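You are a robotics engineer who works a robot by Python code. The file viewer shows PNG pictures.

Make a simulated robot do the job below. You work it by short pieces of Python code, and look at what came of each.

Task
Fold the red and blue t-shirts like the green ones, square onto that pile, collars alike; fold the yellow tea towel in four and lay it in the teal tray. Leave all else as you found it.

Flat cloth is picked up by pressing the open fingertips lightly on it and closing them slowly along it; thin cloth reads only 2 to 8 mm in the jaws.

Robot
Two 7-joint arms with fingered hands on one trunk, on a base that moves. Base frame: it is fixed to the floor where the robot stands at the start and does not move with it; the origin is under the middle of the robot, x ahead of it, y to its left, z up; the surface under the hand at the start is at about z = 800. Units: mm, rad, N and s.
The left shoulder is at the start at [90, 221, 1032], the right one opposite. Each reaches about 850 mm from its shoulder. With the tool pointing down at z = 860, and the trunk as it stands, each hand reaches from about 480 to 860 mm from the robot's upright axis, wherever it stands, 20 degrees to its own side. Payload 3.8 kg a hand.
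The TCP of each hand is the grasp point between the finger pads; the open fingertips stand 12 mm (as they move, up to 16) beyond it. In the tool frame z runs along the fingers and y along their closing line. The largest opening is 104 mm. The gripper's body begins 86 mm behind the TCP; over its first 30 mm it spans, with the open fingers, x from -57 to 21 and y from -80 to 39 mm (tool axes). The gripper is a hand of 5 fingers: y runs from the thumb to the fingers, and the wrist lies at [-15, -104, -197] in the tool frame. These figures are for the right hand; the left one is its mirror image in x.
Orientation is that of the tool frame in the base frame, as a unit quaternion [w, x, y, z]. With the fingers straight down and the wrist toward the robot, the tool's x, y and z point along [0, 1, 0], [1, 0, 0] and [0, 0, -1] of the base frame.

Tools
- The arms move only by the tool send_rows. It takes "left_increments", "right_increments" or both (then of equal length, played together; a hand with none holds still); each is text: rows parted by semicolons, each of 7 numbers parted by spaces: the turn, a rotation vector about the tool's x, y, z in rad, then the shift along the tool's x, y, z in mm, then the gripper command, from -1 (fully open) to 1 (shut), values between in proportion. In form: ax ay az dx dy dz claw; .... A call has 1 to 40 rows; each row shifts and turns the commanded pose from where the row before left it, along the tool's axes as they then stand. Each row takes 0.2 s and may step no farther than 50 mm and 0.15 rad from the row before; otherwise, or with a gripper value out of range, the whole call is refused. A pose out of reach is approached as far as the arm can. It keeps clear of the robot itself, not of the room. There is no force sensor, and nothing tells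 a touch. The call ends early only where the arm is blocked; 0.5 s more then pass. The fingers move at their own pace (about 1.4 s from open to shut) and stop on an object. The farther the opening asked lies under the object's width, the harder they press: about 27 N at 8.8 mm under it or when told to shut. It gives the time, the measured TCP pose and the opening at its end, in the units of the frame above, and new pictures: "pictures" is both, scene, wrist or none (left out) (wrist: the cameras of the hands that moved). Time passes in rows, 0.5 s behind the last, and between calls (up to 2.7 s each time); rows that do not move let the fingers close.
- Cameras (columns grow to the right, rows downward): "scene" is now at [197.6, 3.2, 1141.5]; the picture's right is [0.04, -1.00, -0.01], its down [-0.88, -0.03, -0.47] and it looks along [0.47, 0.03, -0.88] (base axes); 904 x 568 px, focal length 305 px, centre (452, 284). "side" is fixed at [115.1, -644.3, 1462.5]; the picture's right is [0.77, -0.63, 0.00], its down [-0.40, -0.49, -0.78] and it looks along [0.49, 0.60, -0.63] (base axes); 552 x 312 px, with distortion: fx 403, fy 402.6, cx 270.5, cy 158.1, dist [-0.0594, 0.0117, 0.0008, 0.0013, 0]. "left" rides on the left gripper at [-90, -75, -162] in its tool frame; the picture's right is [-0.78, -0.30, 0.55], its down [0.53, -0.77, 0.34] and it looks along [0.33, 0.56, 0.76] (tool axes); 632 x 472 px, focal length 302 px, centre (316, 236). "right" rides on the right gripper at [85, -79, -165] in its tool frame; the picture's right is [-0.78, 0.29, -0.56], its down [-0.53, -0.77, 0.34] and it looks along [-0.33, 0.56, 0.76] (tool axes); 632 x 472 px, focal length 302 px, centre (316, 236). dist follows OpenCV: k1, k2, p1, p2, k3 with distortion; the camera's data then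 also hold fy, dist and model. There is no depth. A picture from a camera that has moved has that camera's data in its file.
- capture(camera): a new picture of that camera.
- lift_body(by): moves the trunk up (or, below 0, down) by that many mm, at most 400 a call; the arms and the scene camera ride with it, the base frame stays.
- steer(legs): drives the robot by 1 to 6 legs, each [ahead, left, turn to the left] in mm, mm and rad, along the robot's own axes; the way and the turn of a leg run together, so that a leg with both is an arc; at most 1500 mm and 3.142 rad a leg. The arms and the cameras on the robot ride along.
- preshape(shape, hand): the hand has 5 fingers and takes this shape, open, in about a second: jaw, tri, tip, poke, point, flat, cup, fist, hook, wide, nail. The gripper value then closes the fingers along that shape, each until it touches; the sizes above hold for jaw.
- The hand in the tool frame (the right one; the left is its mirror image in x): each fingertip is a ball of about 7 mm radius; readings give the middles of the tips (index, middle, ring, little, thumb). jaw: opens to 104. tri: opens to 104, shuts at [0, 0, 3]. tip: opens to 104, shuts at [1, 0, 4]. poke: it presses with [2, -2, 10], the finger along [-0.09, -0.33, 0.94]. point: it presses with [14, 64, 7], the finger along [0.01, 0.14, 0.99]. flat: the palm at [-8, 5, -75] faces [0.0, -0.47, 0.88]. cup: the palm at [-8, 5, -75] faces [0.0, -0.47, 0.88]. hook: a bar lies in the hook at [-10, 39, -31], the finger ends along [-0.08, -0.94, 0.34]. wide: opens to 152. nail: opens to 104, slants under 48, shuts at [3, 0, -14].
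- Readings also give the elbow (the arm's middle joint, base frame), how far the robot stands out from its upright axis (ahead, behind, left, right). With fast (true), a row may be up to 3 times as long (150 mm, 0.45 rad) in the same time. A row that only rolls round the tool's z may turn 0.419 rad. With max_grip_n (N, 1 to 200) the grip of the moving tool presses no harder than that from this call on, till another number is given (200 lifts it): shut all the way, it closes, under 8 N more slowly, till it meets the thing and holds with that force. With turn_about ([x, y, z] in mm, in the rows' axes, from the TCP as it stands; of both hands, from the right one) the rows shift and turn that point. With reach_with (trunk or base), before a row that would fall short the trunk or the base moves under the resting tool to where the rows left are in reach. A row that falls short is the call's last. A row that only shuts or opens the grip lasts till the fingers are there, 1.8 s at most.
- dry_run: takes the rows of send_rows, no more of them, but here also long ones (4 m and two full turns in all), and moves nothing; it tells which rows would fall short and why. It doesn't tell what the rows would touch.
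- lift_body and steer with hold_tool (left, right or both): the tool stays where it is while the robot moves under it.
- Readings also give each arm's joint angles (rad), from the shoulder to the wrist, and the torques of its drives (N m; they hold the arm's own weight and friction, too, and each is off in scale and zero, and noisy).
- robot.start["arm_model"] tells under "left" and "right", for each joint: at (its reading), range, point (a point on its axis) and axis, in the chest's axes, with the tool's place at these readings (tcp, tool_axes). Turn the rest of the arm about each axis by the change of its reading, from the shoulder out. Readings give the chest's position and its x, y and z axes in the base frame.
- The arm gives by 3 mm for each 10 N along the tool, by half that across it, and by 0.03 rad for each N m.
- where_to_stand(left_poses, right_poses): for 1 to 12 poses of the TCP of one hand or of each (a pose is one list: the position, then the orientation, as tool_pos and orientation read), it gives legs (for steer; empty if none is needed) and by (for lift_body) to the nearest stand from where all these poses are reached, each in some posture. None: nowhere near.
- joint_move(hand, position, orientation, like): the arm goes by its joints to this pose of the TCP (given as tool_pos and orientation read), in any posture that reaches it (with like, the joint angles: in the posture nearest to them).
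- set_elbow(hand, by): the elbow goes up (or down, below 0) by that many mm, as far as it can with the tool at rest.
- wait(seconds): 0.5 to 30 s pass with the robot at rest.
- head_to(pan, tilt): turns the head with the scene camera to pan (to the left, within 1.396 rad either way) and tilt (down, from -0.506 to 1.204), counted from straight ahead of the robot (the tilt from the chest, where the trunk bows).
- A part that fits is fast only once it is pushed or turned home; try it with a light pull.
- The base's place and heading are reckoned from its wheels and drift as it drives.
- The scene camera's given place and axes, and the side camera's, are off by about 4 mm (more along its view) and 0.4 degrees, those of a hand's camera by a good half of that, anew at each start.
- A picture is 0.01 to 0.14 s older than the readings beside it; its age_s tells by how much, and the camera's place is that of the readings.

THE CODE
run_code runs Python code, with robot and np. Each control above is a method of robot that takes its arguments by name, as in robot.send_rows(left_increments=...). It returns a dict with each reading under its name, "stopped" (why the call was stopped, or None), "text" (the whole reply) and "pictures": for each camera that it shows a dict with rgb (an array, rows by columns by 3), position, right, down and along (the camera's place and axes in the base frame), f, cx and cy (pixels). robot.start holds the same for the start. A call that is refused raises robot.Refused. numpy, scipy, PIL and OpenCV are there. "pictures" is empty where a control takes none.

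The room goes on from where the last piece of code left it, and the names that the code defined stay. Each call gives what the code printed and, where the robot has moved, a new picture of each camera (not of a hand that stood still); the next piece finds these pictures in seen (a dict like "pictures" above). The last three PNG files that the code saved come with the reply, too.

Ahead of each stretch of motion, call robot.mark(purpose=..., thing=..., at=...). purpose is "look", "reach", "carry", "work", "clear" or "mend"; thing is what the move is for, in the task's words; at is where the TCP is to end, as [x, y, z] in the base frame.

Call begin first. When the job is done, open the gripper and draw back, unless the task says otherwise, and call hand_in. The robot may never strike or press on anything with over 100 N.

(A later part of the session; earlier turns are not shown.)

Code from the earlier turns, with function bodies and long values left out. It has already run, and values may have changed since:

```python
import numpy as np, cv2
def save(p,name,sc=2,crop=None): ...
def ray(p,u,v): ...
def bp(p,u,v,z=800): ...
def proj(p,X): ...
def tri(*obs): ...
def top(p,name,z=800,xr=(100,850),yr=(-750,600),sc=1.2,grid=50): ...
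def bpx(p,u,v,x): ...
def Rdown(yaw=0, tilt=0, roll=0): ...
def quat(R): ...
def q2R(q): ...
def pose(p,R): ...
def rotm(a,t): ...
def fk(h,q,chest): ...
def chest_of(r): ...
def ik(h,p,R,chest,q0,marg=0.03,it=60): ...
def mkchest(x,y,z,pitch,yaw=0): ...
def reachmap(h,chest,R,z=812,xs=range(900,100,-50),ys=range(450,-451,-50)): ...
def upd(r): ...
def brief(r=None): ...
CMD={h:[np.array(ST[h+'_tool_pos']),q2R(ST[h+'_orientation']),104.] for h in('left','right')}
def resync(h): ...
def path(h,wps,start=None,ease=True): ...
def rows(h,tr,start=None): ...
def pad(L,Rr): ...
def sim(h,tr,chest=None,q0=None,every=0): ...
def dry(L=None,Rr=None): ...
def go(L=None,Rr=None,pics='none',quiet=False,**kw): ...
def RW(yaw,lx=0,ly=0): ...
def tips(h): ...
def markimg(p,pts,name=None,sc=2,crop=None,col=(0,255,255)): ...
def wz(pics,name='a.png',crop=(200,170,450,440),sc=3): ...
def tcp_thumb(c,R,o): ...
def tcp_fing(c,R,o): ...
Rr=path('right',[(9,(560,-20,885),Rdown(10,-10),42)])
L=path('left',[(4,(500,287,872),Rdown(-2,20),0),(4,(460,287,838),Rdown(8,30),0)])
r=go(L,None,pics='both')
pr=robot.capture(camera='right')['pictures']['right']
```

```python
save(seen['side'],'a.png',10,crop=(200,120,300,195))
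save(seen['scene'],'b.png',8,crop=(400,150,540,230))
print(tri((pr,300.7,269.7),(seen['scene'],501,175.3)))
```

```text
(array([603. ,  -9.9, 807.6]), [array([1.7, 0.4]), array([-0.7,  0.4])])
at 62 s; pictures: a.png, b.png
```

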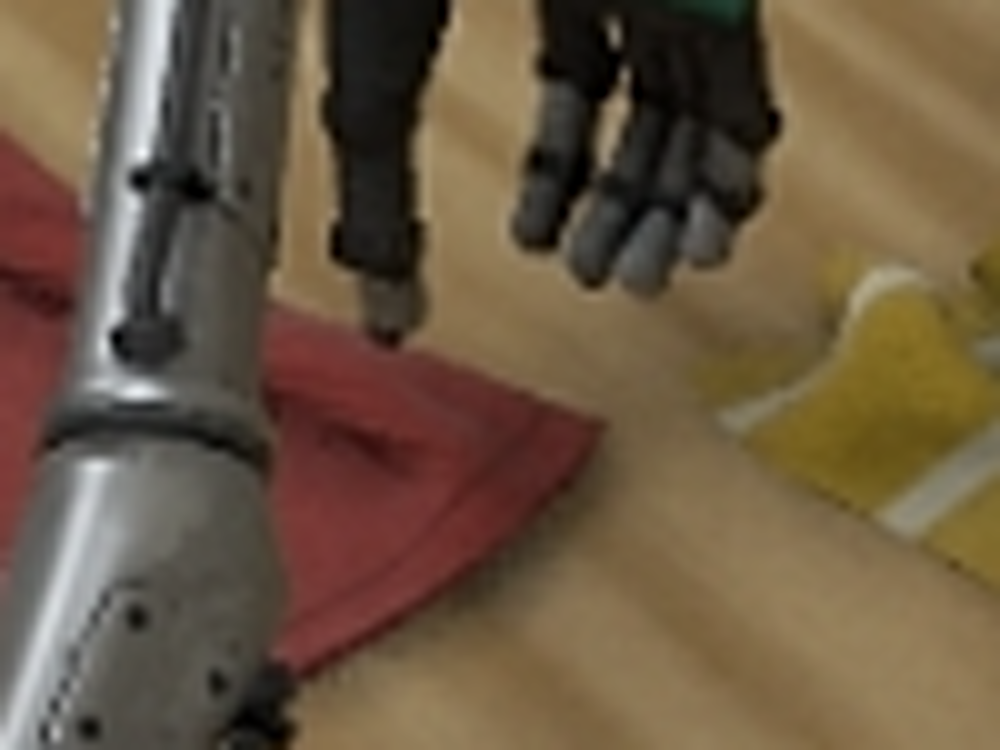

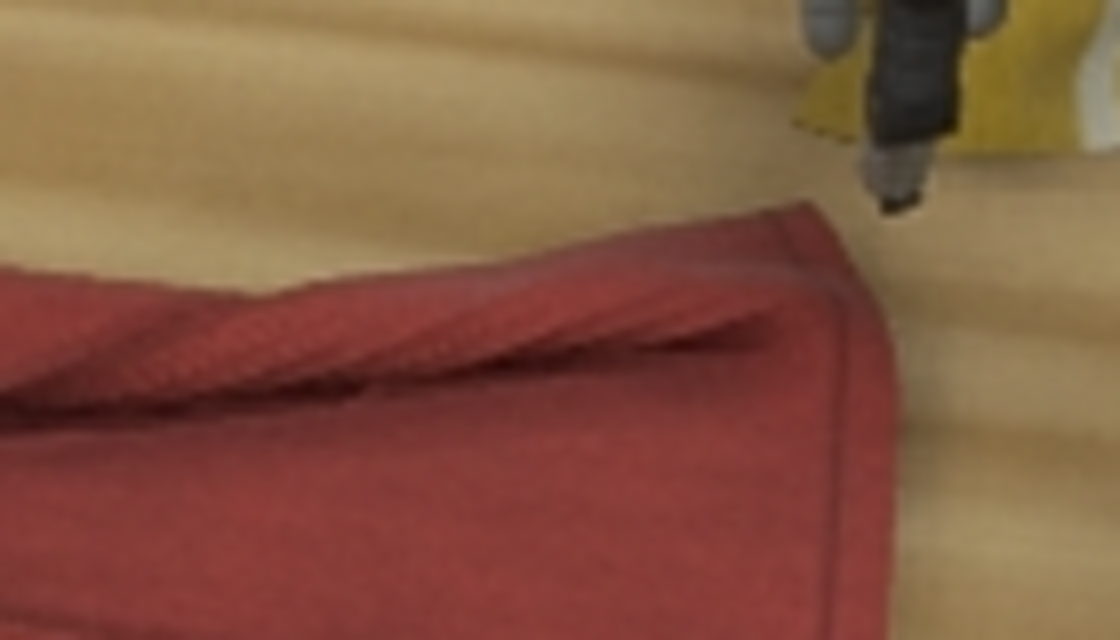

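```python
R1=Rdown(19,-18)
p1=tcp_fing((605,33,811),R1,42); p2=tcp_fing((580,24,811.5),R1,0); print(p1,p2)
robot.mark(purpose='reach',thing='red t-shirt, far hem corner',at=[float(a) for a in p1])
Rr=path('right',[(5,p1+[0,-3,26],R1,42),(3,p1,R1,42)])
sim('right',Rr)
r=go(None,Rr,pics='wrist',max_grip_n=10); print(tips('right').round(1))
wz(r['pictures'],sc=4)
```

```text
[580.98996036  24.73268036 823.45670191] [574.87403402  22.23498837 817.46734503]
right sim bad [] min elbow z 996 q end [ 1.06  0.02 -0.86  1.06  0.55 -1.43  0.39]
right at [582.9, 25.2, 824.4] err [1.9 0.5 0.9] rot [ 0.004 -0.003 -0.001] open 42.5 tau [14.72, -3.19, 3.8, 4.55, -0.22, 0.28, 0.21]
[[605.1  39.5 811.8]
 [610.9  22.4 812.2]
 [616.9   7.4 815.1]
 [627.4  -5.1 826.6]
 [555.6  15.7 830.3]]
at 64 s; pictures: scene, right, side, a.png
```

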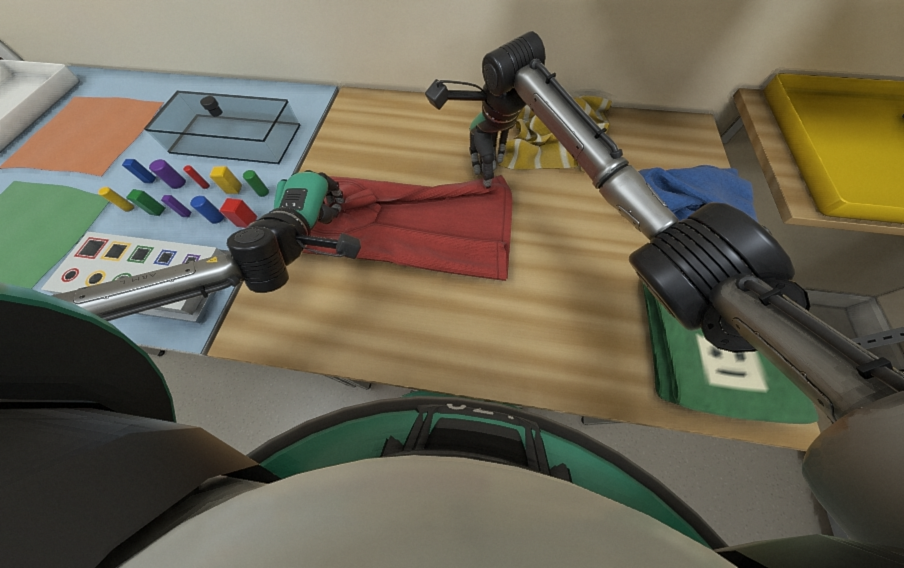

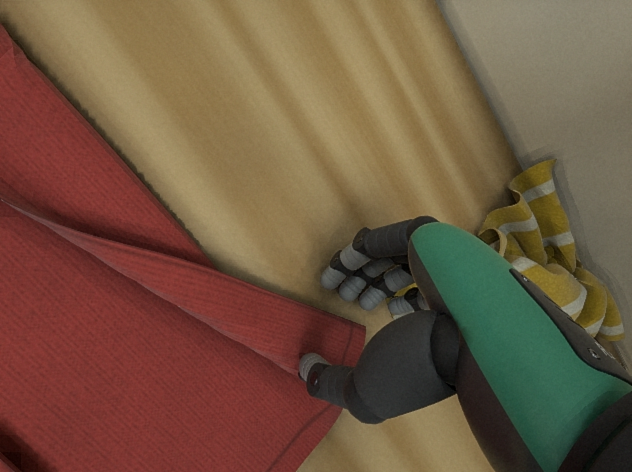

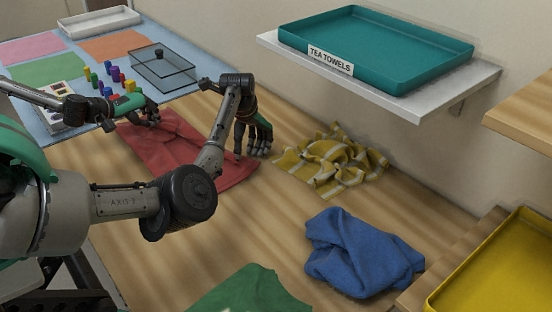

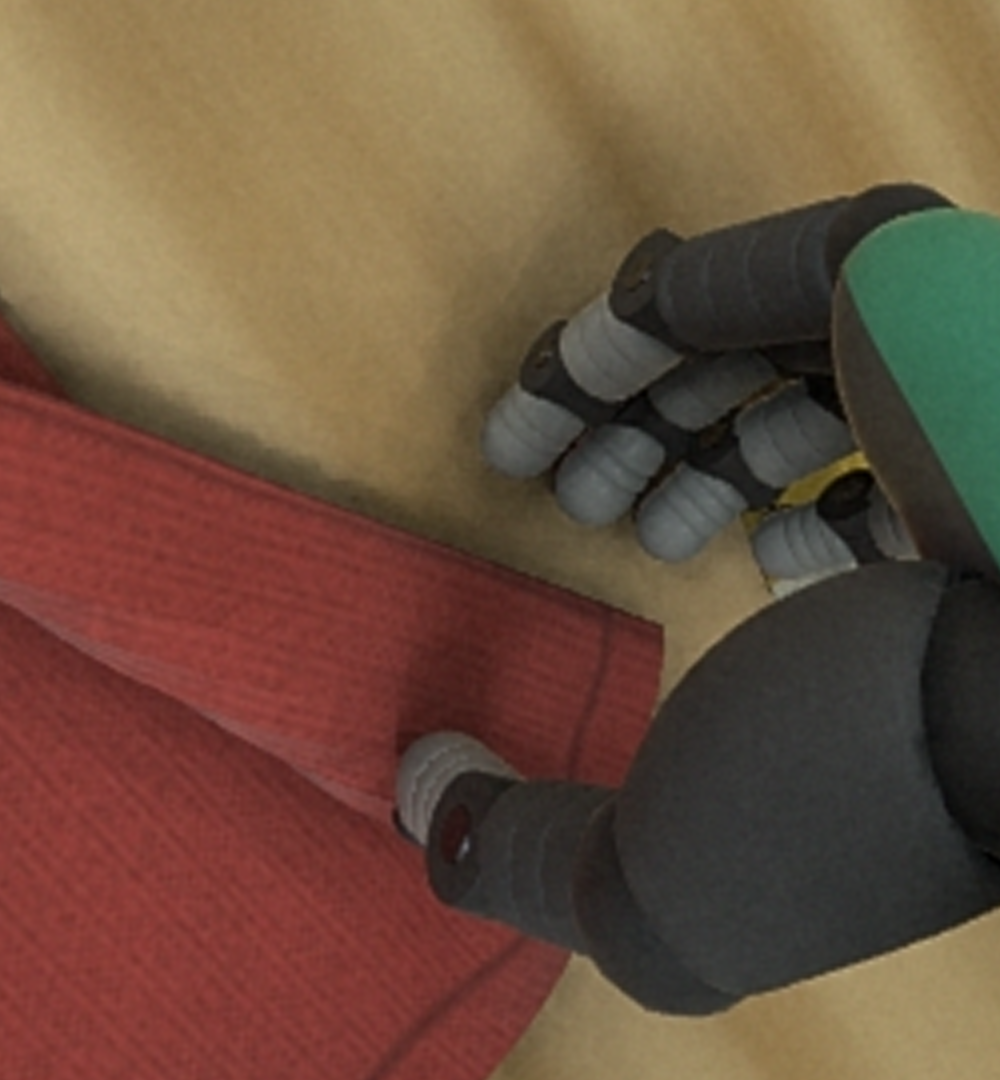

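```python
def curve_tri(pa,ptsa,pb,poly):
    out=[]
    poly=np.array(poly,float); dense=np.vstack([np.linspace(poly[i],poly[i+1],60) for i in range(len(poly)-1)])
    for u,v in ptsa:
        zs=np.arange(790,900,0.5); X=np.array([bp(pa,u,v,z) for z in zs]); uv=proj(pb,X)
        d=np.linalg.norm(uv[:,None]-dense[None],axis=2).min(1); i=d.argmin(); out.append((X[i].round(1),round(d[i],1)))
    return out
pa=seen['right']
A=[(200+x/4,170+y/4) for x,y in[(663,626),(550,585),(450,547),(350,512),(200,452),(60,400)]]
B=[(x/3,50+y/3) for x,y in[(903,660),(800,636),(600,580),(470,540),(300,507),(100,472)]]
for o in curve_tri(pa,A,pr,B): print(o)
print(tri((pa,*A[0]),(pr,*B[0])))
```

```text
(array([602.4,  -8.4, 805.5]), np.float64(0.1))
(array([589.7,  14.5, 807. ]), np.float64(0.1))
(array([579.7,  33.4, 808.5]), np.float64(0.2))
(array([569.2,  51.8, 814.5]), np.float64(0.2))
(array([557. ,  75.3, 818. ]), np.float64(0.1))
(array([546.3,  94.5, 826. ]), np.float64(0.0))
(array([603.7, -10.2, 802.8]), [array([ 0.4, -0.2]), array([-0.3,  0.3])])
at 64 s; pictures: none, as the robot has not moved
```

```python
R1=Rdown(19,-22)
robot.mark(purpose='work',thing='red t-shirt, take the far hem corner',at=[565,22,822])
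Rr=path('right',[(3,tcp_fing((582,58,811.5),R1,62),R1,62),(3,tcp_fing((554,50,811),R1,62),R1,62)])
sim('right',Rr)
r=go(None,Rr,pics='wrist',max_grip_n=10); print(tips('right').round(1))
wz(r['pictures'],sc=4)
```

```text
right sim bad [] min elbow z 989 q end [ 0.97  0.05 -0.88  1.29  0.54 -1.6   0.49]
right at [522.6, 39.5, 829.5] err [0.5 0.5 0.6] rot [ 0.007 -0.009 -0.001] open 59.6 tau [14.13, -3.67, 4.26, 4.02, -0.08, 0.11, 0.16]
[[552.2  55.7 811.9]
 [558.3  40.7 812.1]
 [566.   26.  813.9]
 [576.7  12.8 826.4]
 [486.7  27.1 841.4]]
at 65 s; pictures: scene, right, side, a.png
```

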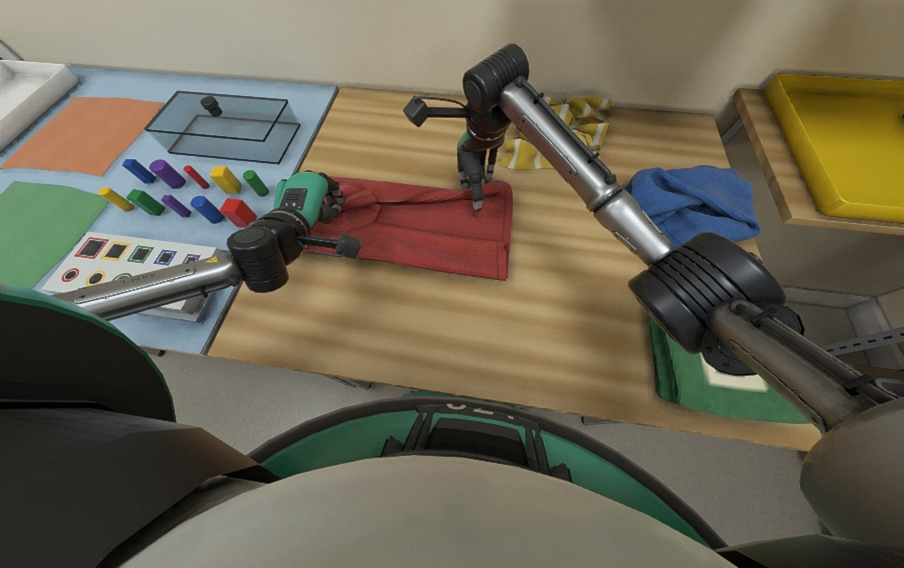

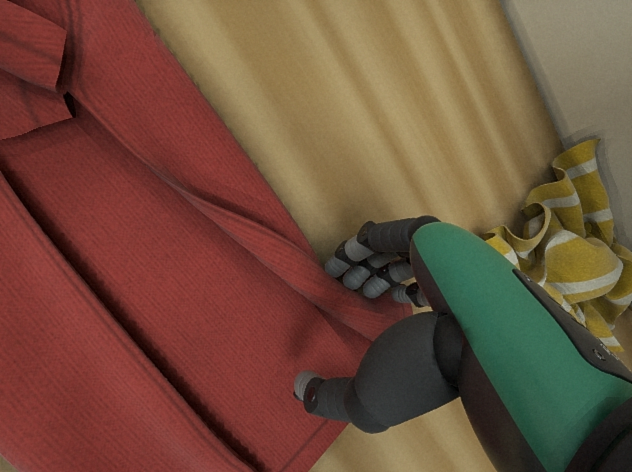

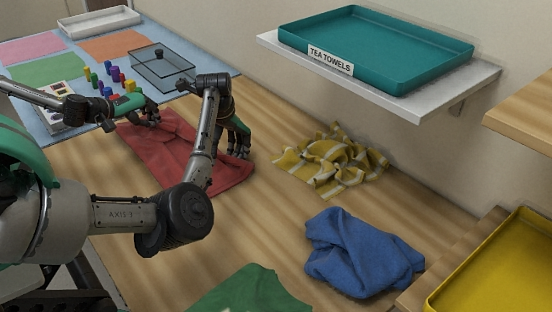

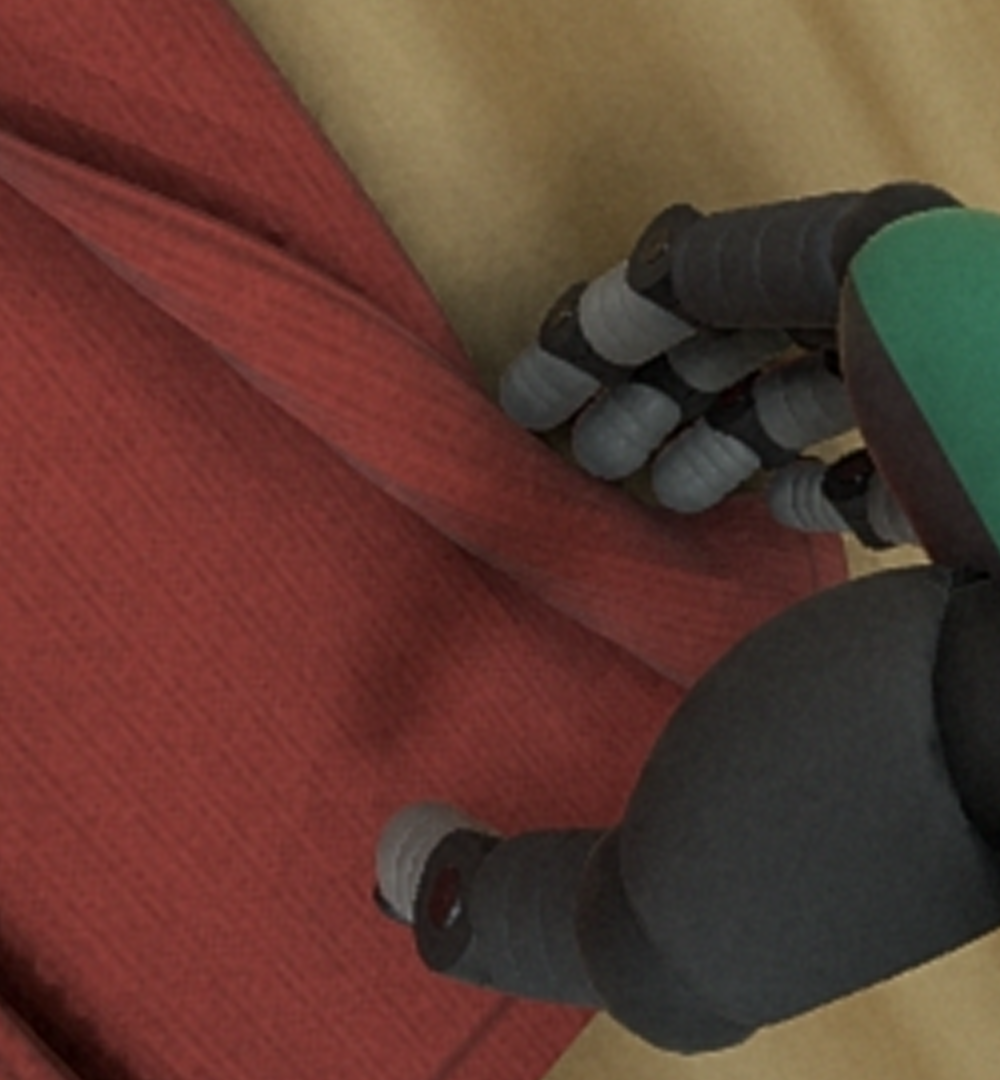

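```python
R1=Rdown(15,-22)
robot.mark(purpose='mend',thing='red t-shirt, far side edge',at=[530,110,842])
Rr=path('right',[(2,tcp_fing((578,62,818),R1,62),R1,62),(4,tcp_fing((566,122,824),R1,62),R1,62)])
sim('right',Rr);dry(None,Rr)
pa=r['pictures']['right']
r=go(None,Rr,pics='both',max_grip_n=10); print(tips('right').round(1))
wz(r['pictures'],sc=3,crop=(100,100,500,440))
top(r['pictures']['scene'],'b.png',z=806,xr=(300,760),yr=(-120,480),sc=1.6)
```

```text
right sim bad [] min elbow z 1000 q end [ 1.09 -0.19 -0.89  0.98  0.48 -1.54  0.58]
right 6 max step [20.258  0.035]
every row is in reach
right fingertips at the last pose, as now bent (base frame): [[566.0, 128.0, 825.0], [570.0, 112.0, 825.0], [576.0, 97.0, 828.0], [587.0, 83.0, 839.0], [499.0, 104.0, 855.0]]
right at [535.0, 113.4, 842.6] err [1.6 0.1 0.7] rot [-0.002 -0.001  0.002] open 59.6 tau [14.48, -3.65, 4.77, 3.42, -0.29, 0.21, 0.13]
[[565.5 127.5 824.6]
 [570.5 112.1 824.9]
 [577.3  96.9 826.7]
 [587.2  83.1 839.2]
 [498.5 103.5 855. ]]
at 67 s; pictures: scene, right, side, a.png, b.png
```

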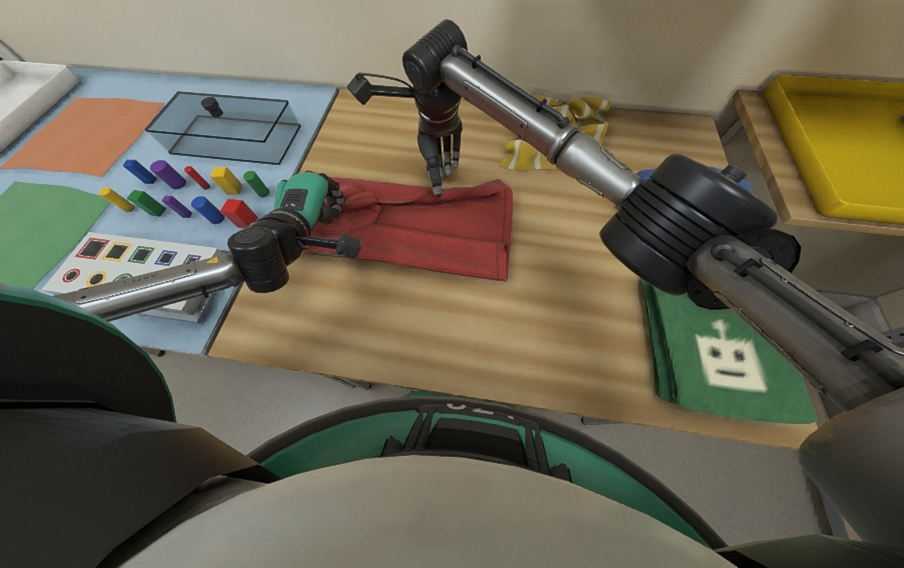

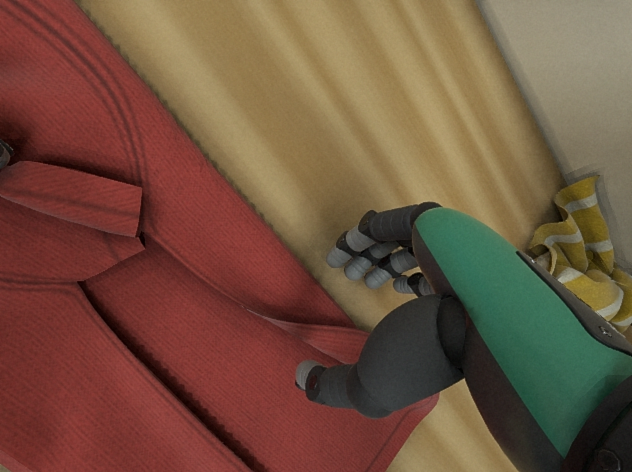

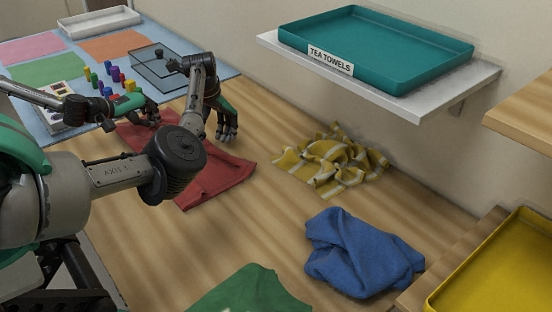

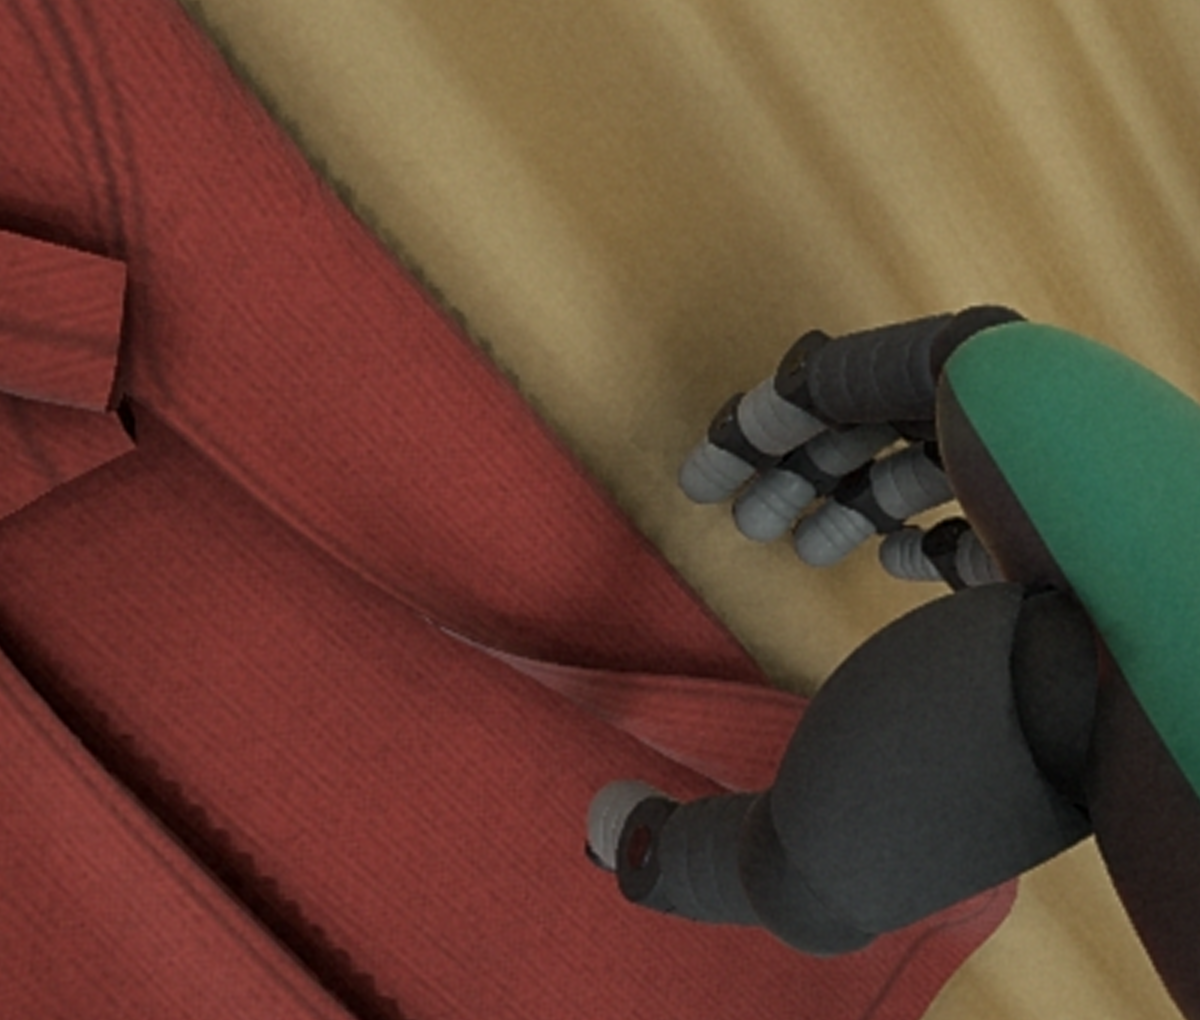

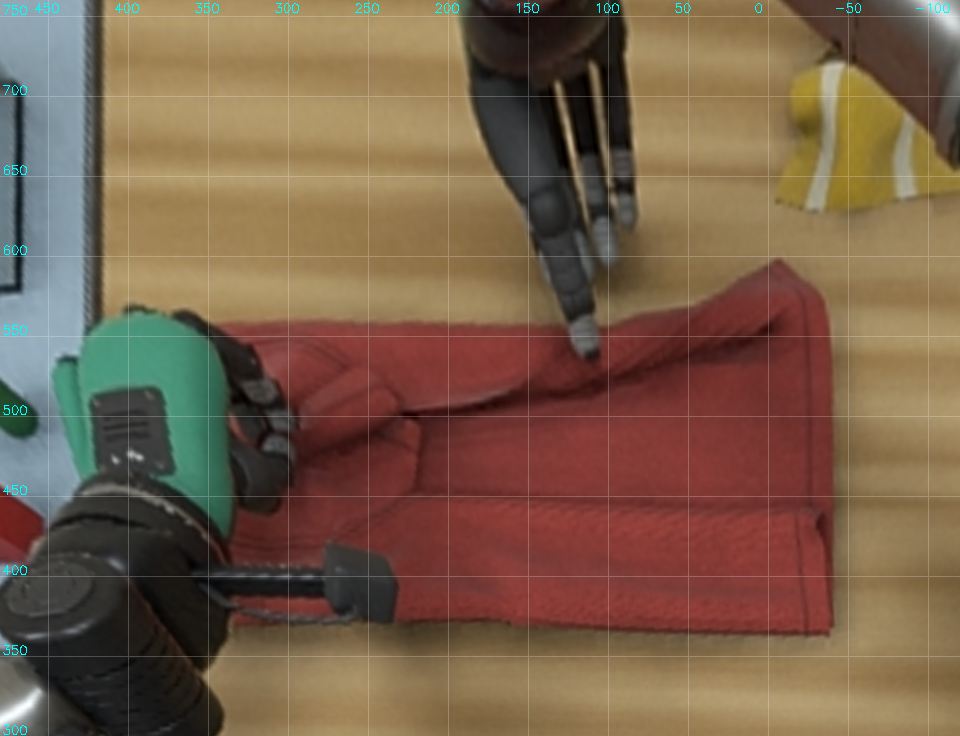

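```python
R1=Rdown(8,-20)
robot.mark(purpose='work',thing='red t-shirt, smooth the far flap over',at=[465,50,838])
Rr=path('right',[(3,tcp_fing((528,146,826),R1,62),R1,62),(2,tcp_fing((503,132,822),R1,62),R1,62),(5,tcp_fing((495,65,821),R1,62),R1,62)])
sim('right',Rr);dry(None,Rr)
r=go(None,Rr,pics='both',max_grip_n=10); print(tips('right').round(1))
wz(r['pictures'],sc=3,crop=(100,100,500,440))
top(r['pictures']['scene'],'b.png',z=806,xr=(300,760),yr=(-120,480),sc=1.6)
```

```text
right sim bad [] min elbow z 1005 q end [ 1.05  0.19 -1.16  1.57  0.67 -1.63  1.  ]
right 10 max step [20.671  0.042]
every row is in reach
right fingertips at the last pose, as now bent (base frame): [[495.0, 71.0, 822.0], [498.0, 55.0, 822.0], [502.0, 39.0, 824.0], [510.0, 24.0, 836.0], [425.0, 56.0, 849.0]]
right at [462.6, 60.3, 837.7] err [ 1.6  0.1 -0.1] rot [ 0.002 -0.004  0.001] open 59.6 tau [13.23, -2.56, 6.53, 1.97, -0.28, 0.05, 0.11]
[[495.2  70.7 821. ]
 [498.3  54.8 821.3]
 [503.1  38.9 823.2]
 [510.8  23.9 835.8]
 [424.7  54.8 848.6]]
at 70 s; pictures: scene, right, side, a.png, b.png
```

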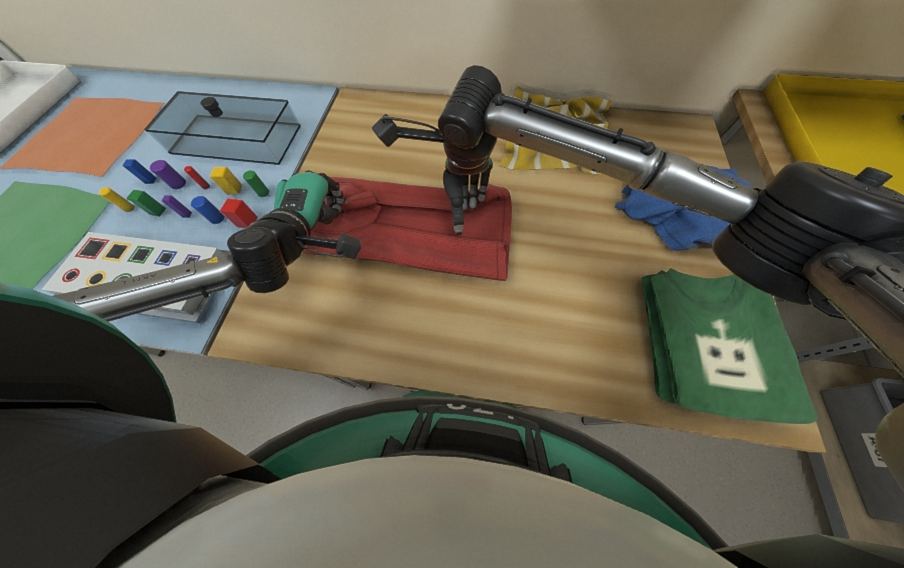

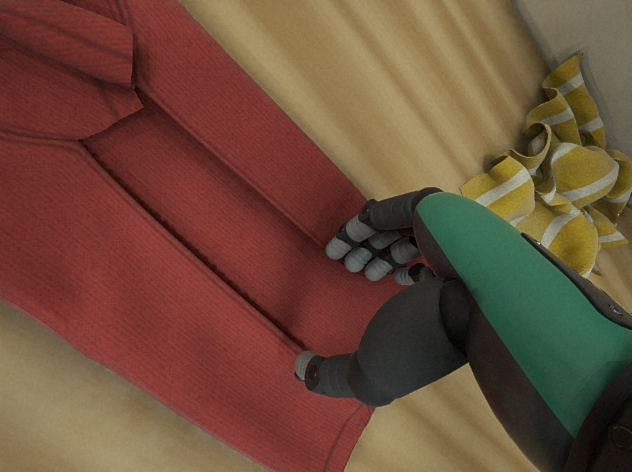

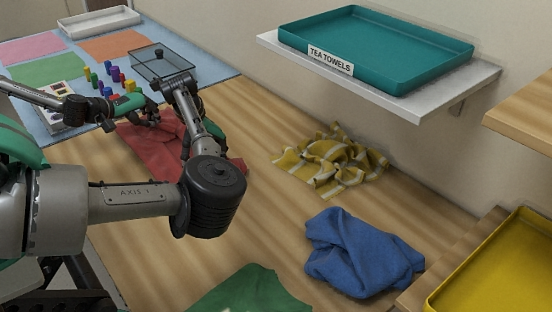

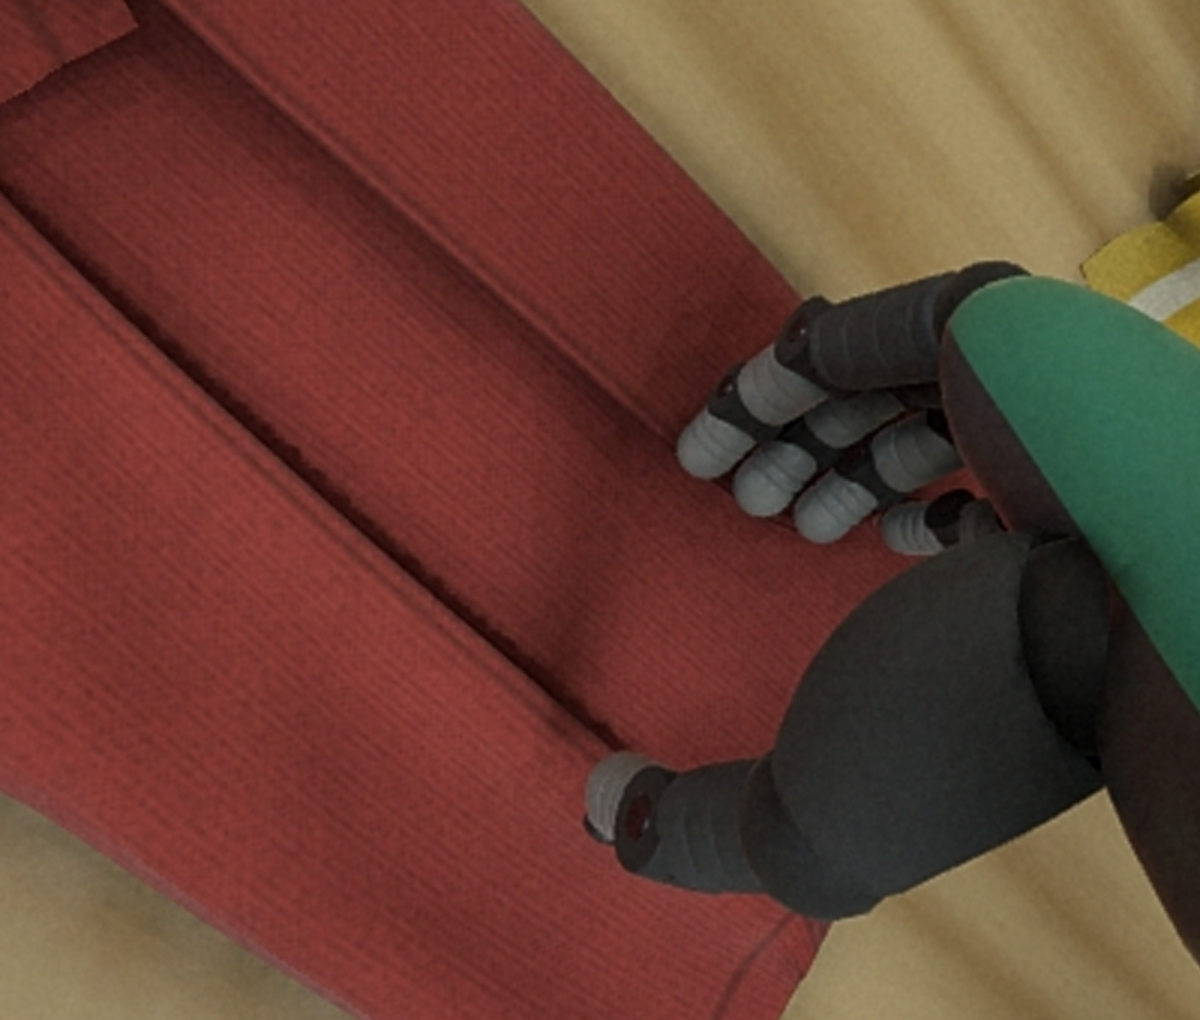

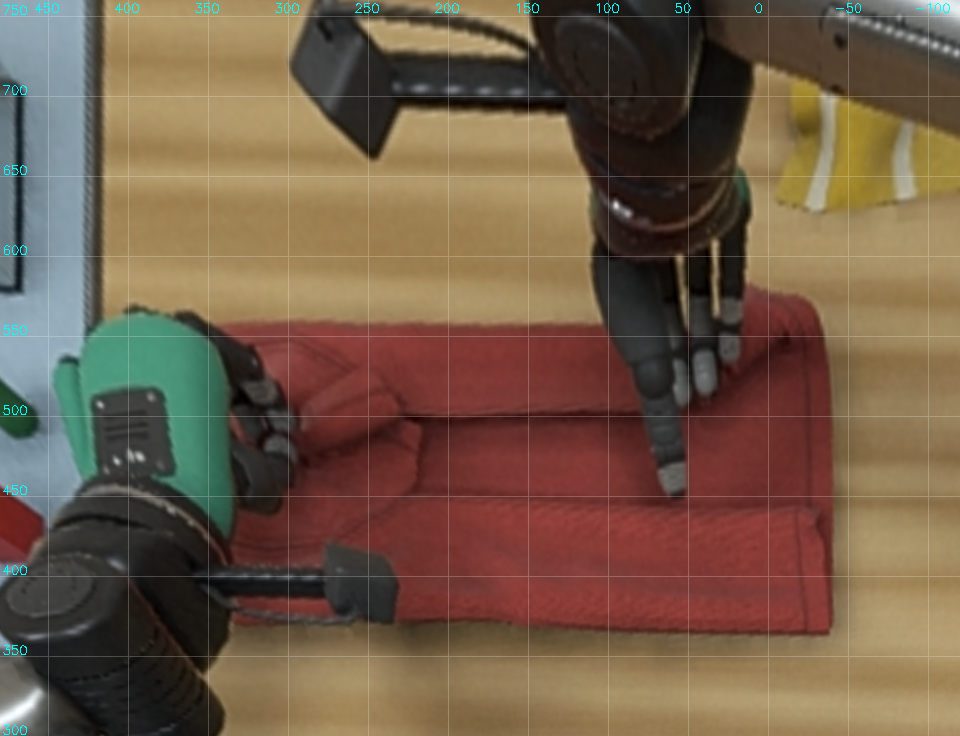

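```python
robot.mark(purpose='work',thing='red t-shirt, smooth the far flap over',at=[468,-35,836])
Rr=path('right',[(7,tcp_fing((500,-28,819),R1,62),R1,62)])
L=path('left',[(4,(446,287,836),Rdown(10,32),0)])
r=go(L,Rr,pics='both',max_grip_n=10); print(tips('right').round(1))
top(r['pictures']['scene'],'b.png',z=806,xr=(300,760),yr=(-120,480),sc=1.6)
```

```text
left at [446.6, 287.0, 836.9] err [0.6 0.  0.9] rot [-0.     0.002 -0.005] open 5.9 tau [6.03, 8.54, 6.06, 3.26, -0.88, -0.05, 0.0]
right at [467.1, -32.8, 835.7] err [ 1.1 -0.  -0.1] rot [ 0.001 -0.006  0.001] open 59.6 tau [12.89, -0.11, 6.65, 2.0, -0.33, 0.05, 0.15]
[[499.7 -22.4 819.1]
 [502.9 -38.3 819.4]
 [507.6 -54.2 821.3]
 [515.3 -69.2 834. ]
 [429.2 -38.3 846.5]]
at 72 s; pictures: scene, right, left, side, b.png
```

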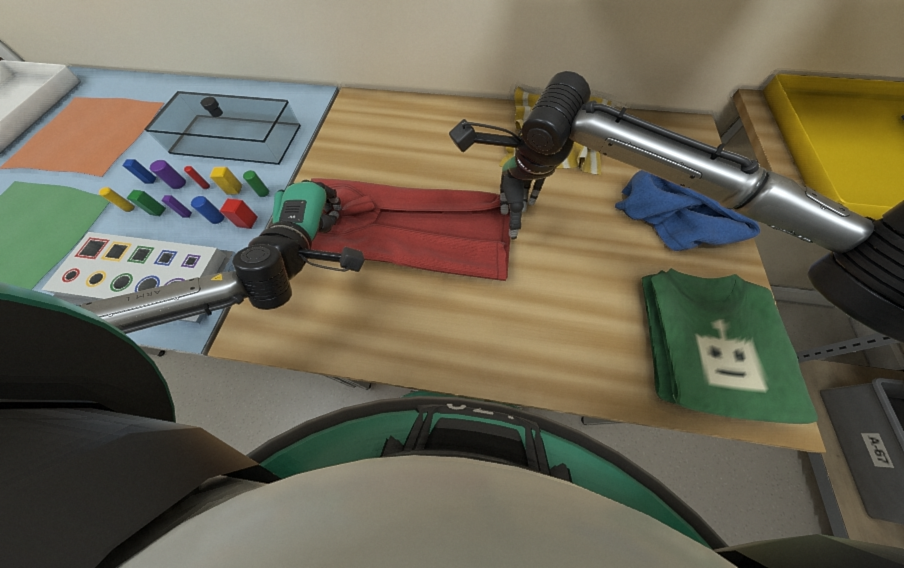

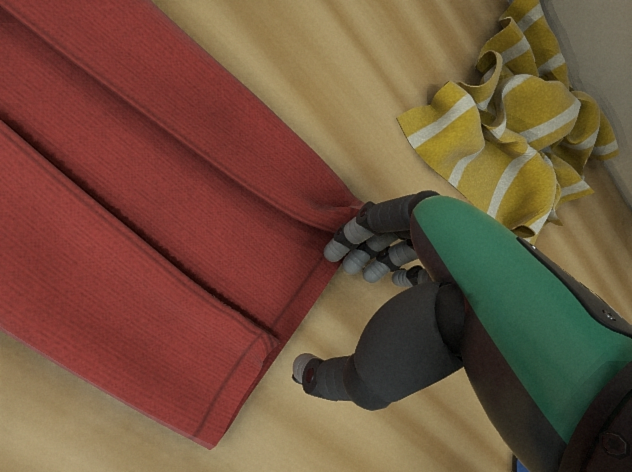

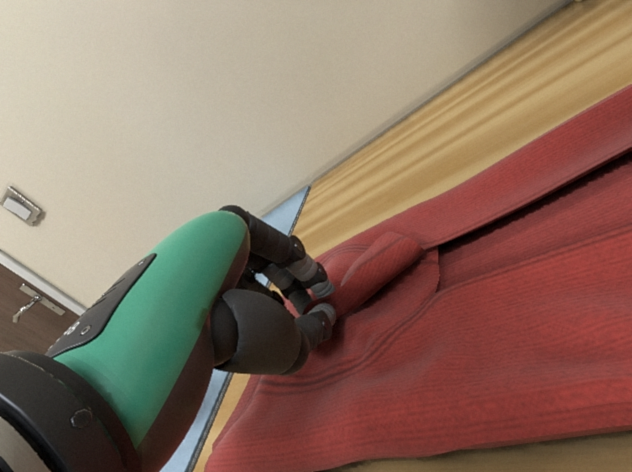

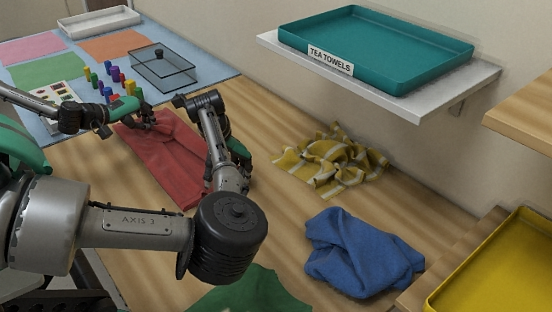

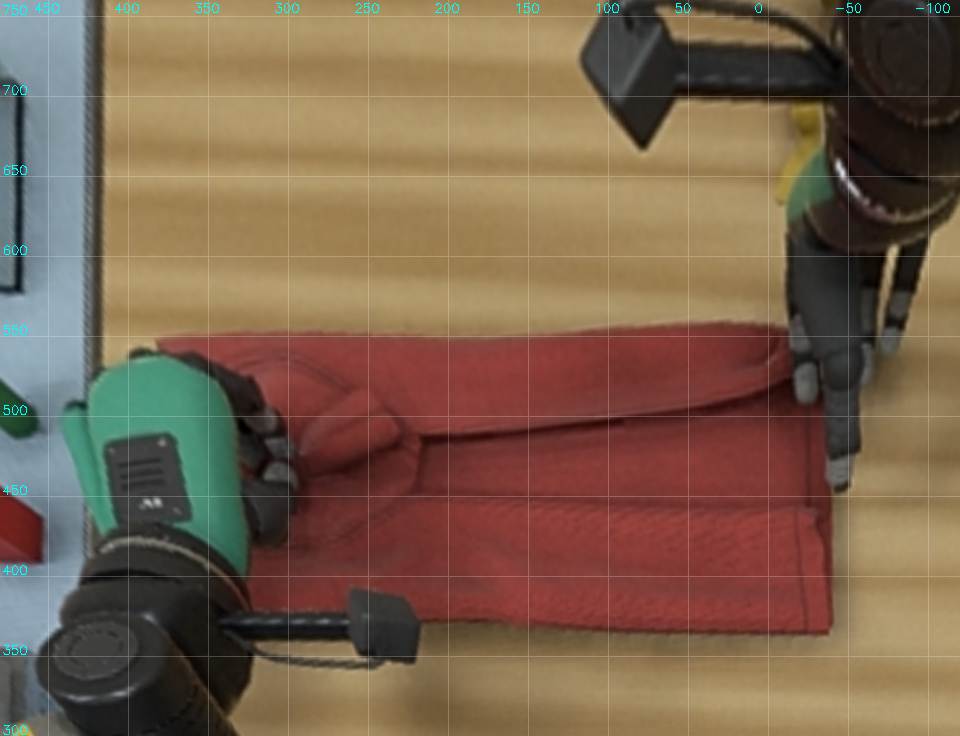

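```python
R1=Rdown(5,-20)
robot.mark(purpose='work',thing='red t-shirt, far hem corner',at=[545,5,865])
Rr=path('right',[(2,tcp_fing((492,-28,842),R1,56),R1,56),(4,tcp_fing((572,5,852),R1,46),R1,46)])
r=go(None,Rr,pics='both',max_grip_n=10); print(tips('right').round(1))
top(r['pictures']['scene'],'b.png',z=806,xr=(300,760),yr=(-120,480),sc=1.6)
wz(r['pictures'],sc=4,crop=(180,200,450,440))
```

```text
right at [545.5, 2.6, 866.2] err [ 0.2 -0.1  0.2] rot [-0.002 -0.002 -0.001] open 46.2 tau [14.7, -0.49, 6.05, 2.06, -0.38, 0.18, 0.18]
[[ 5.721e+02  1.020e+01  8.527e+02]
 [ 5.734e+02 -6.100e+00  8.524e+02]
 [ 5.760e+02 -2.150e+01  8.555e+02]
 [ 5.844e+02 -3.650e+01  8.661e+02]
 [ 5.162e+02  8.000e-01  8.728e+02]]
at 74 s; pictures: scene, right, side, b.png, a.png
```

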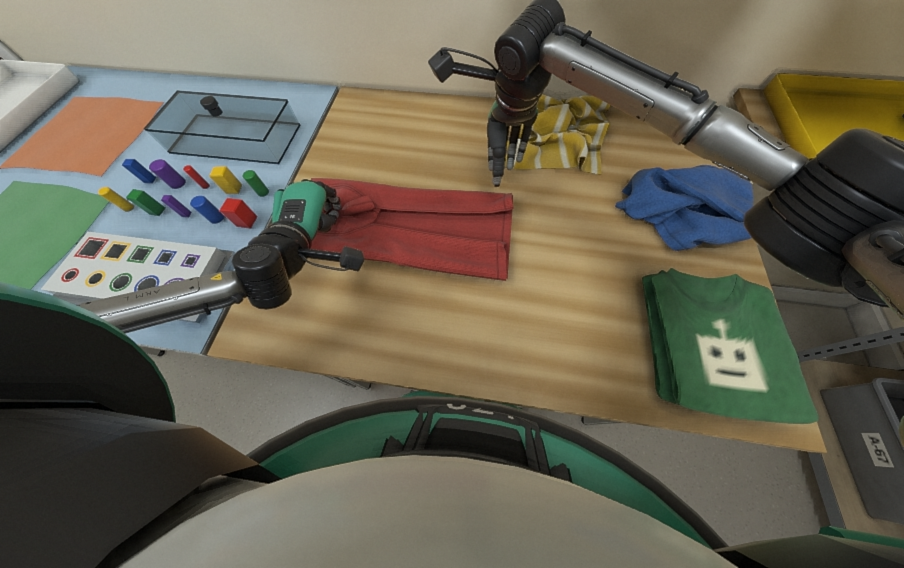

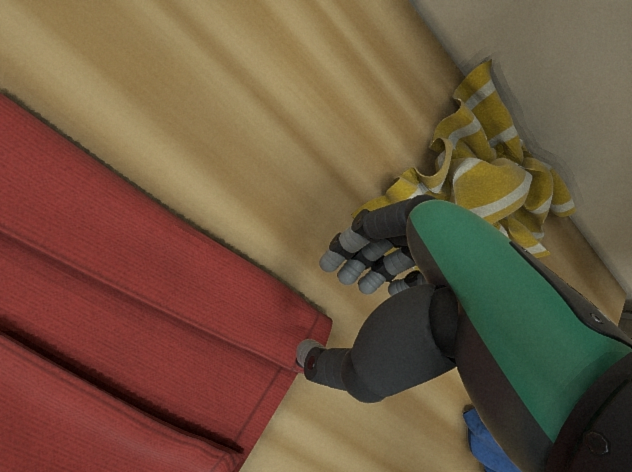

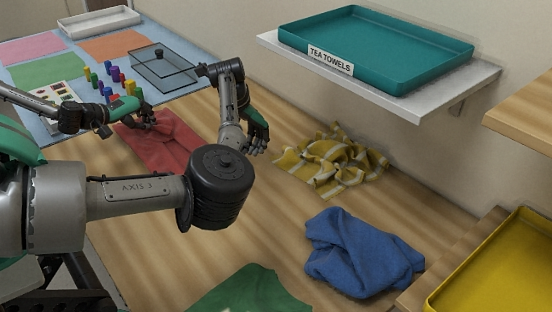

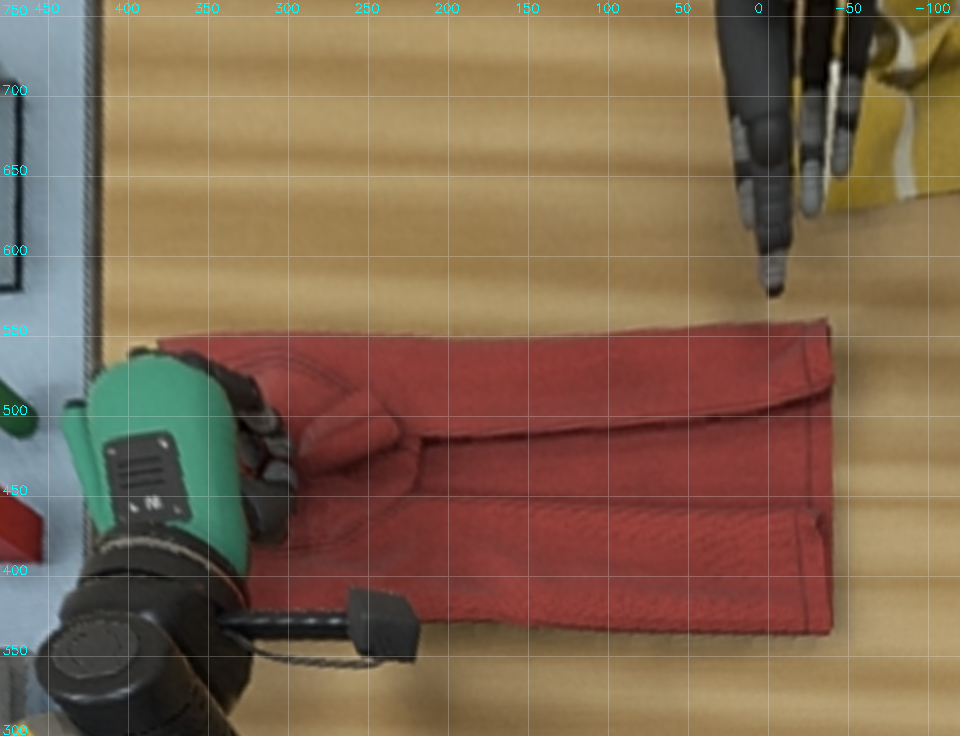

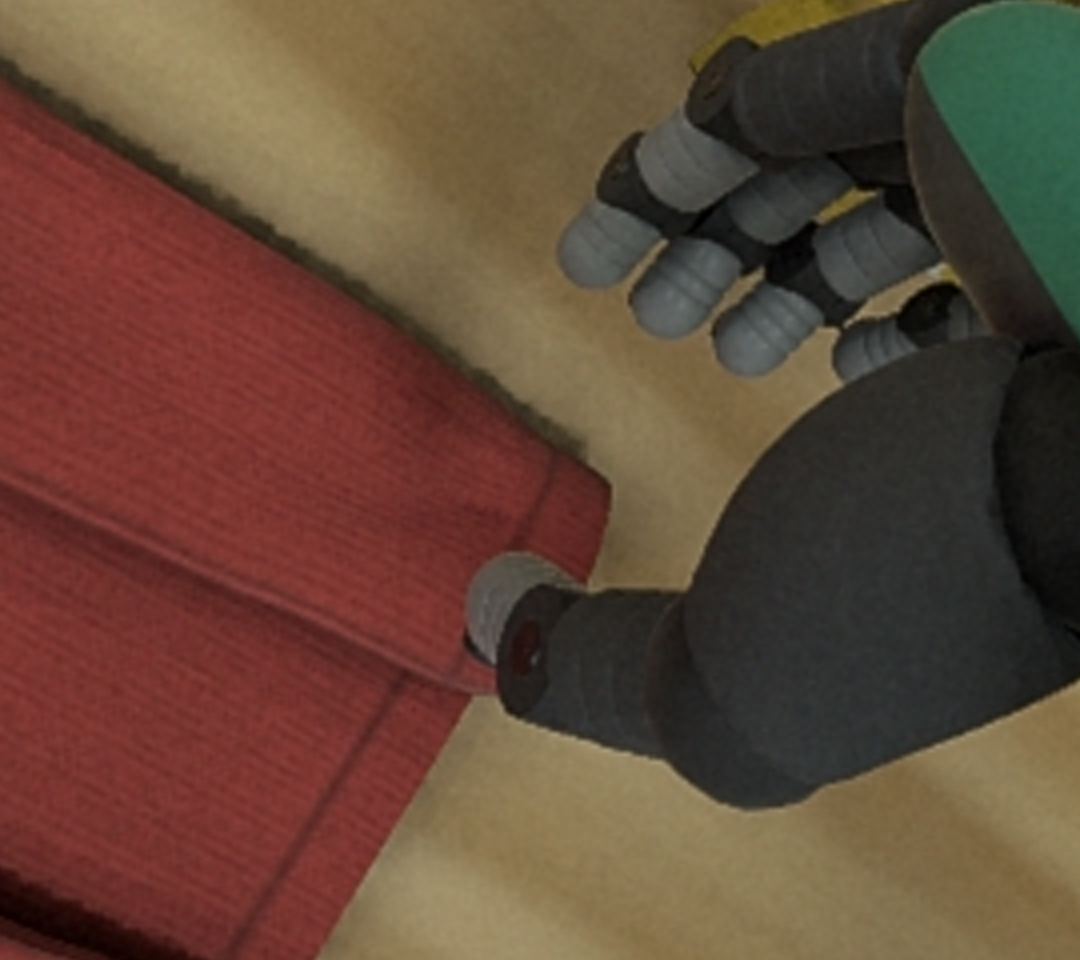

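```python
robot.mark(purpose='work',thing='red t-shirt, smooth the far flap in',at=[487,-8,833])
Rr=path('right',[(4,tcp_fing((533,-4,821),R1,46),R1,46),(4,tcp_fing((510,-4,818.5),R1,46),R1,46),(4,tcp_fing((490,-4,862),R1,46),R1,46)])
R2=Rdown(10,32); th=CMD['left'][0]+R2@np.array([0,-7.5,2.7]); print(th)
R3=Rdown(5,15)
L=path('left',[(4,tcp_thumb(th+[-14,0,0],R2,40),R2,40),(3,tcp_thumb(th+[-30,0,12],Rdown(8,25),55),Rdown(8,25),55),(5,tcp_thumb(th+[-10,0,50],R3,55),R3,55)])
sim('left',L)
r=go(L,Rr,pics='both',max_grip_n=10)
top(r['pictures']['scene'],'b.png',z=806,xr=(300,760),yr=(-120,480),sc=1.6)
save(r['pictures']['left'],'a.png',3,crop=(220,200,632,472))
```

```text
[441.14531267 286.14398764 829.73587566]
left sim bad [] min elbow z 1068 q end [ 0.14  1.43 -0.39  2.34  0.35 -0.96  1.26]
left at [464.4, 288.4, 892.3] err [ 0.3 -0.6  0.9] rot [-0.004  0.002 -0.004] open 54.0 tau [6.65, 10.15, 7.34, 1.75, -0.77, 0.49, 0.04]
right at [464.1, -5.8, 876.0] err [ 0.8  0.5 -0. ] rot [-0.002 -0.005 -0.004] open 46.2 tau [13.65, -0.73, 7.16, 1.8, -0.29, 0.04, 0.13]
at 77 s; pictures: scene, right, left, side, b.png, a.png
```

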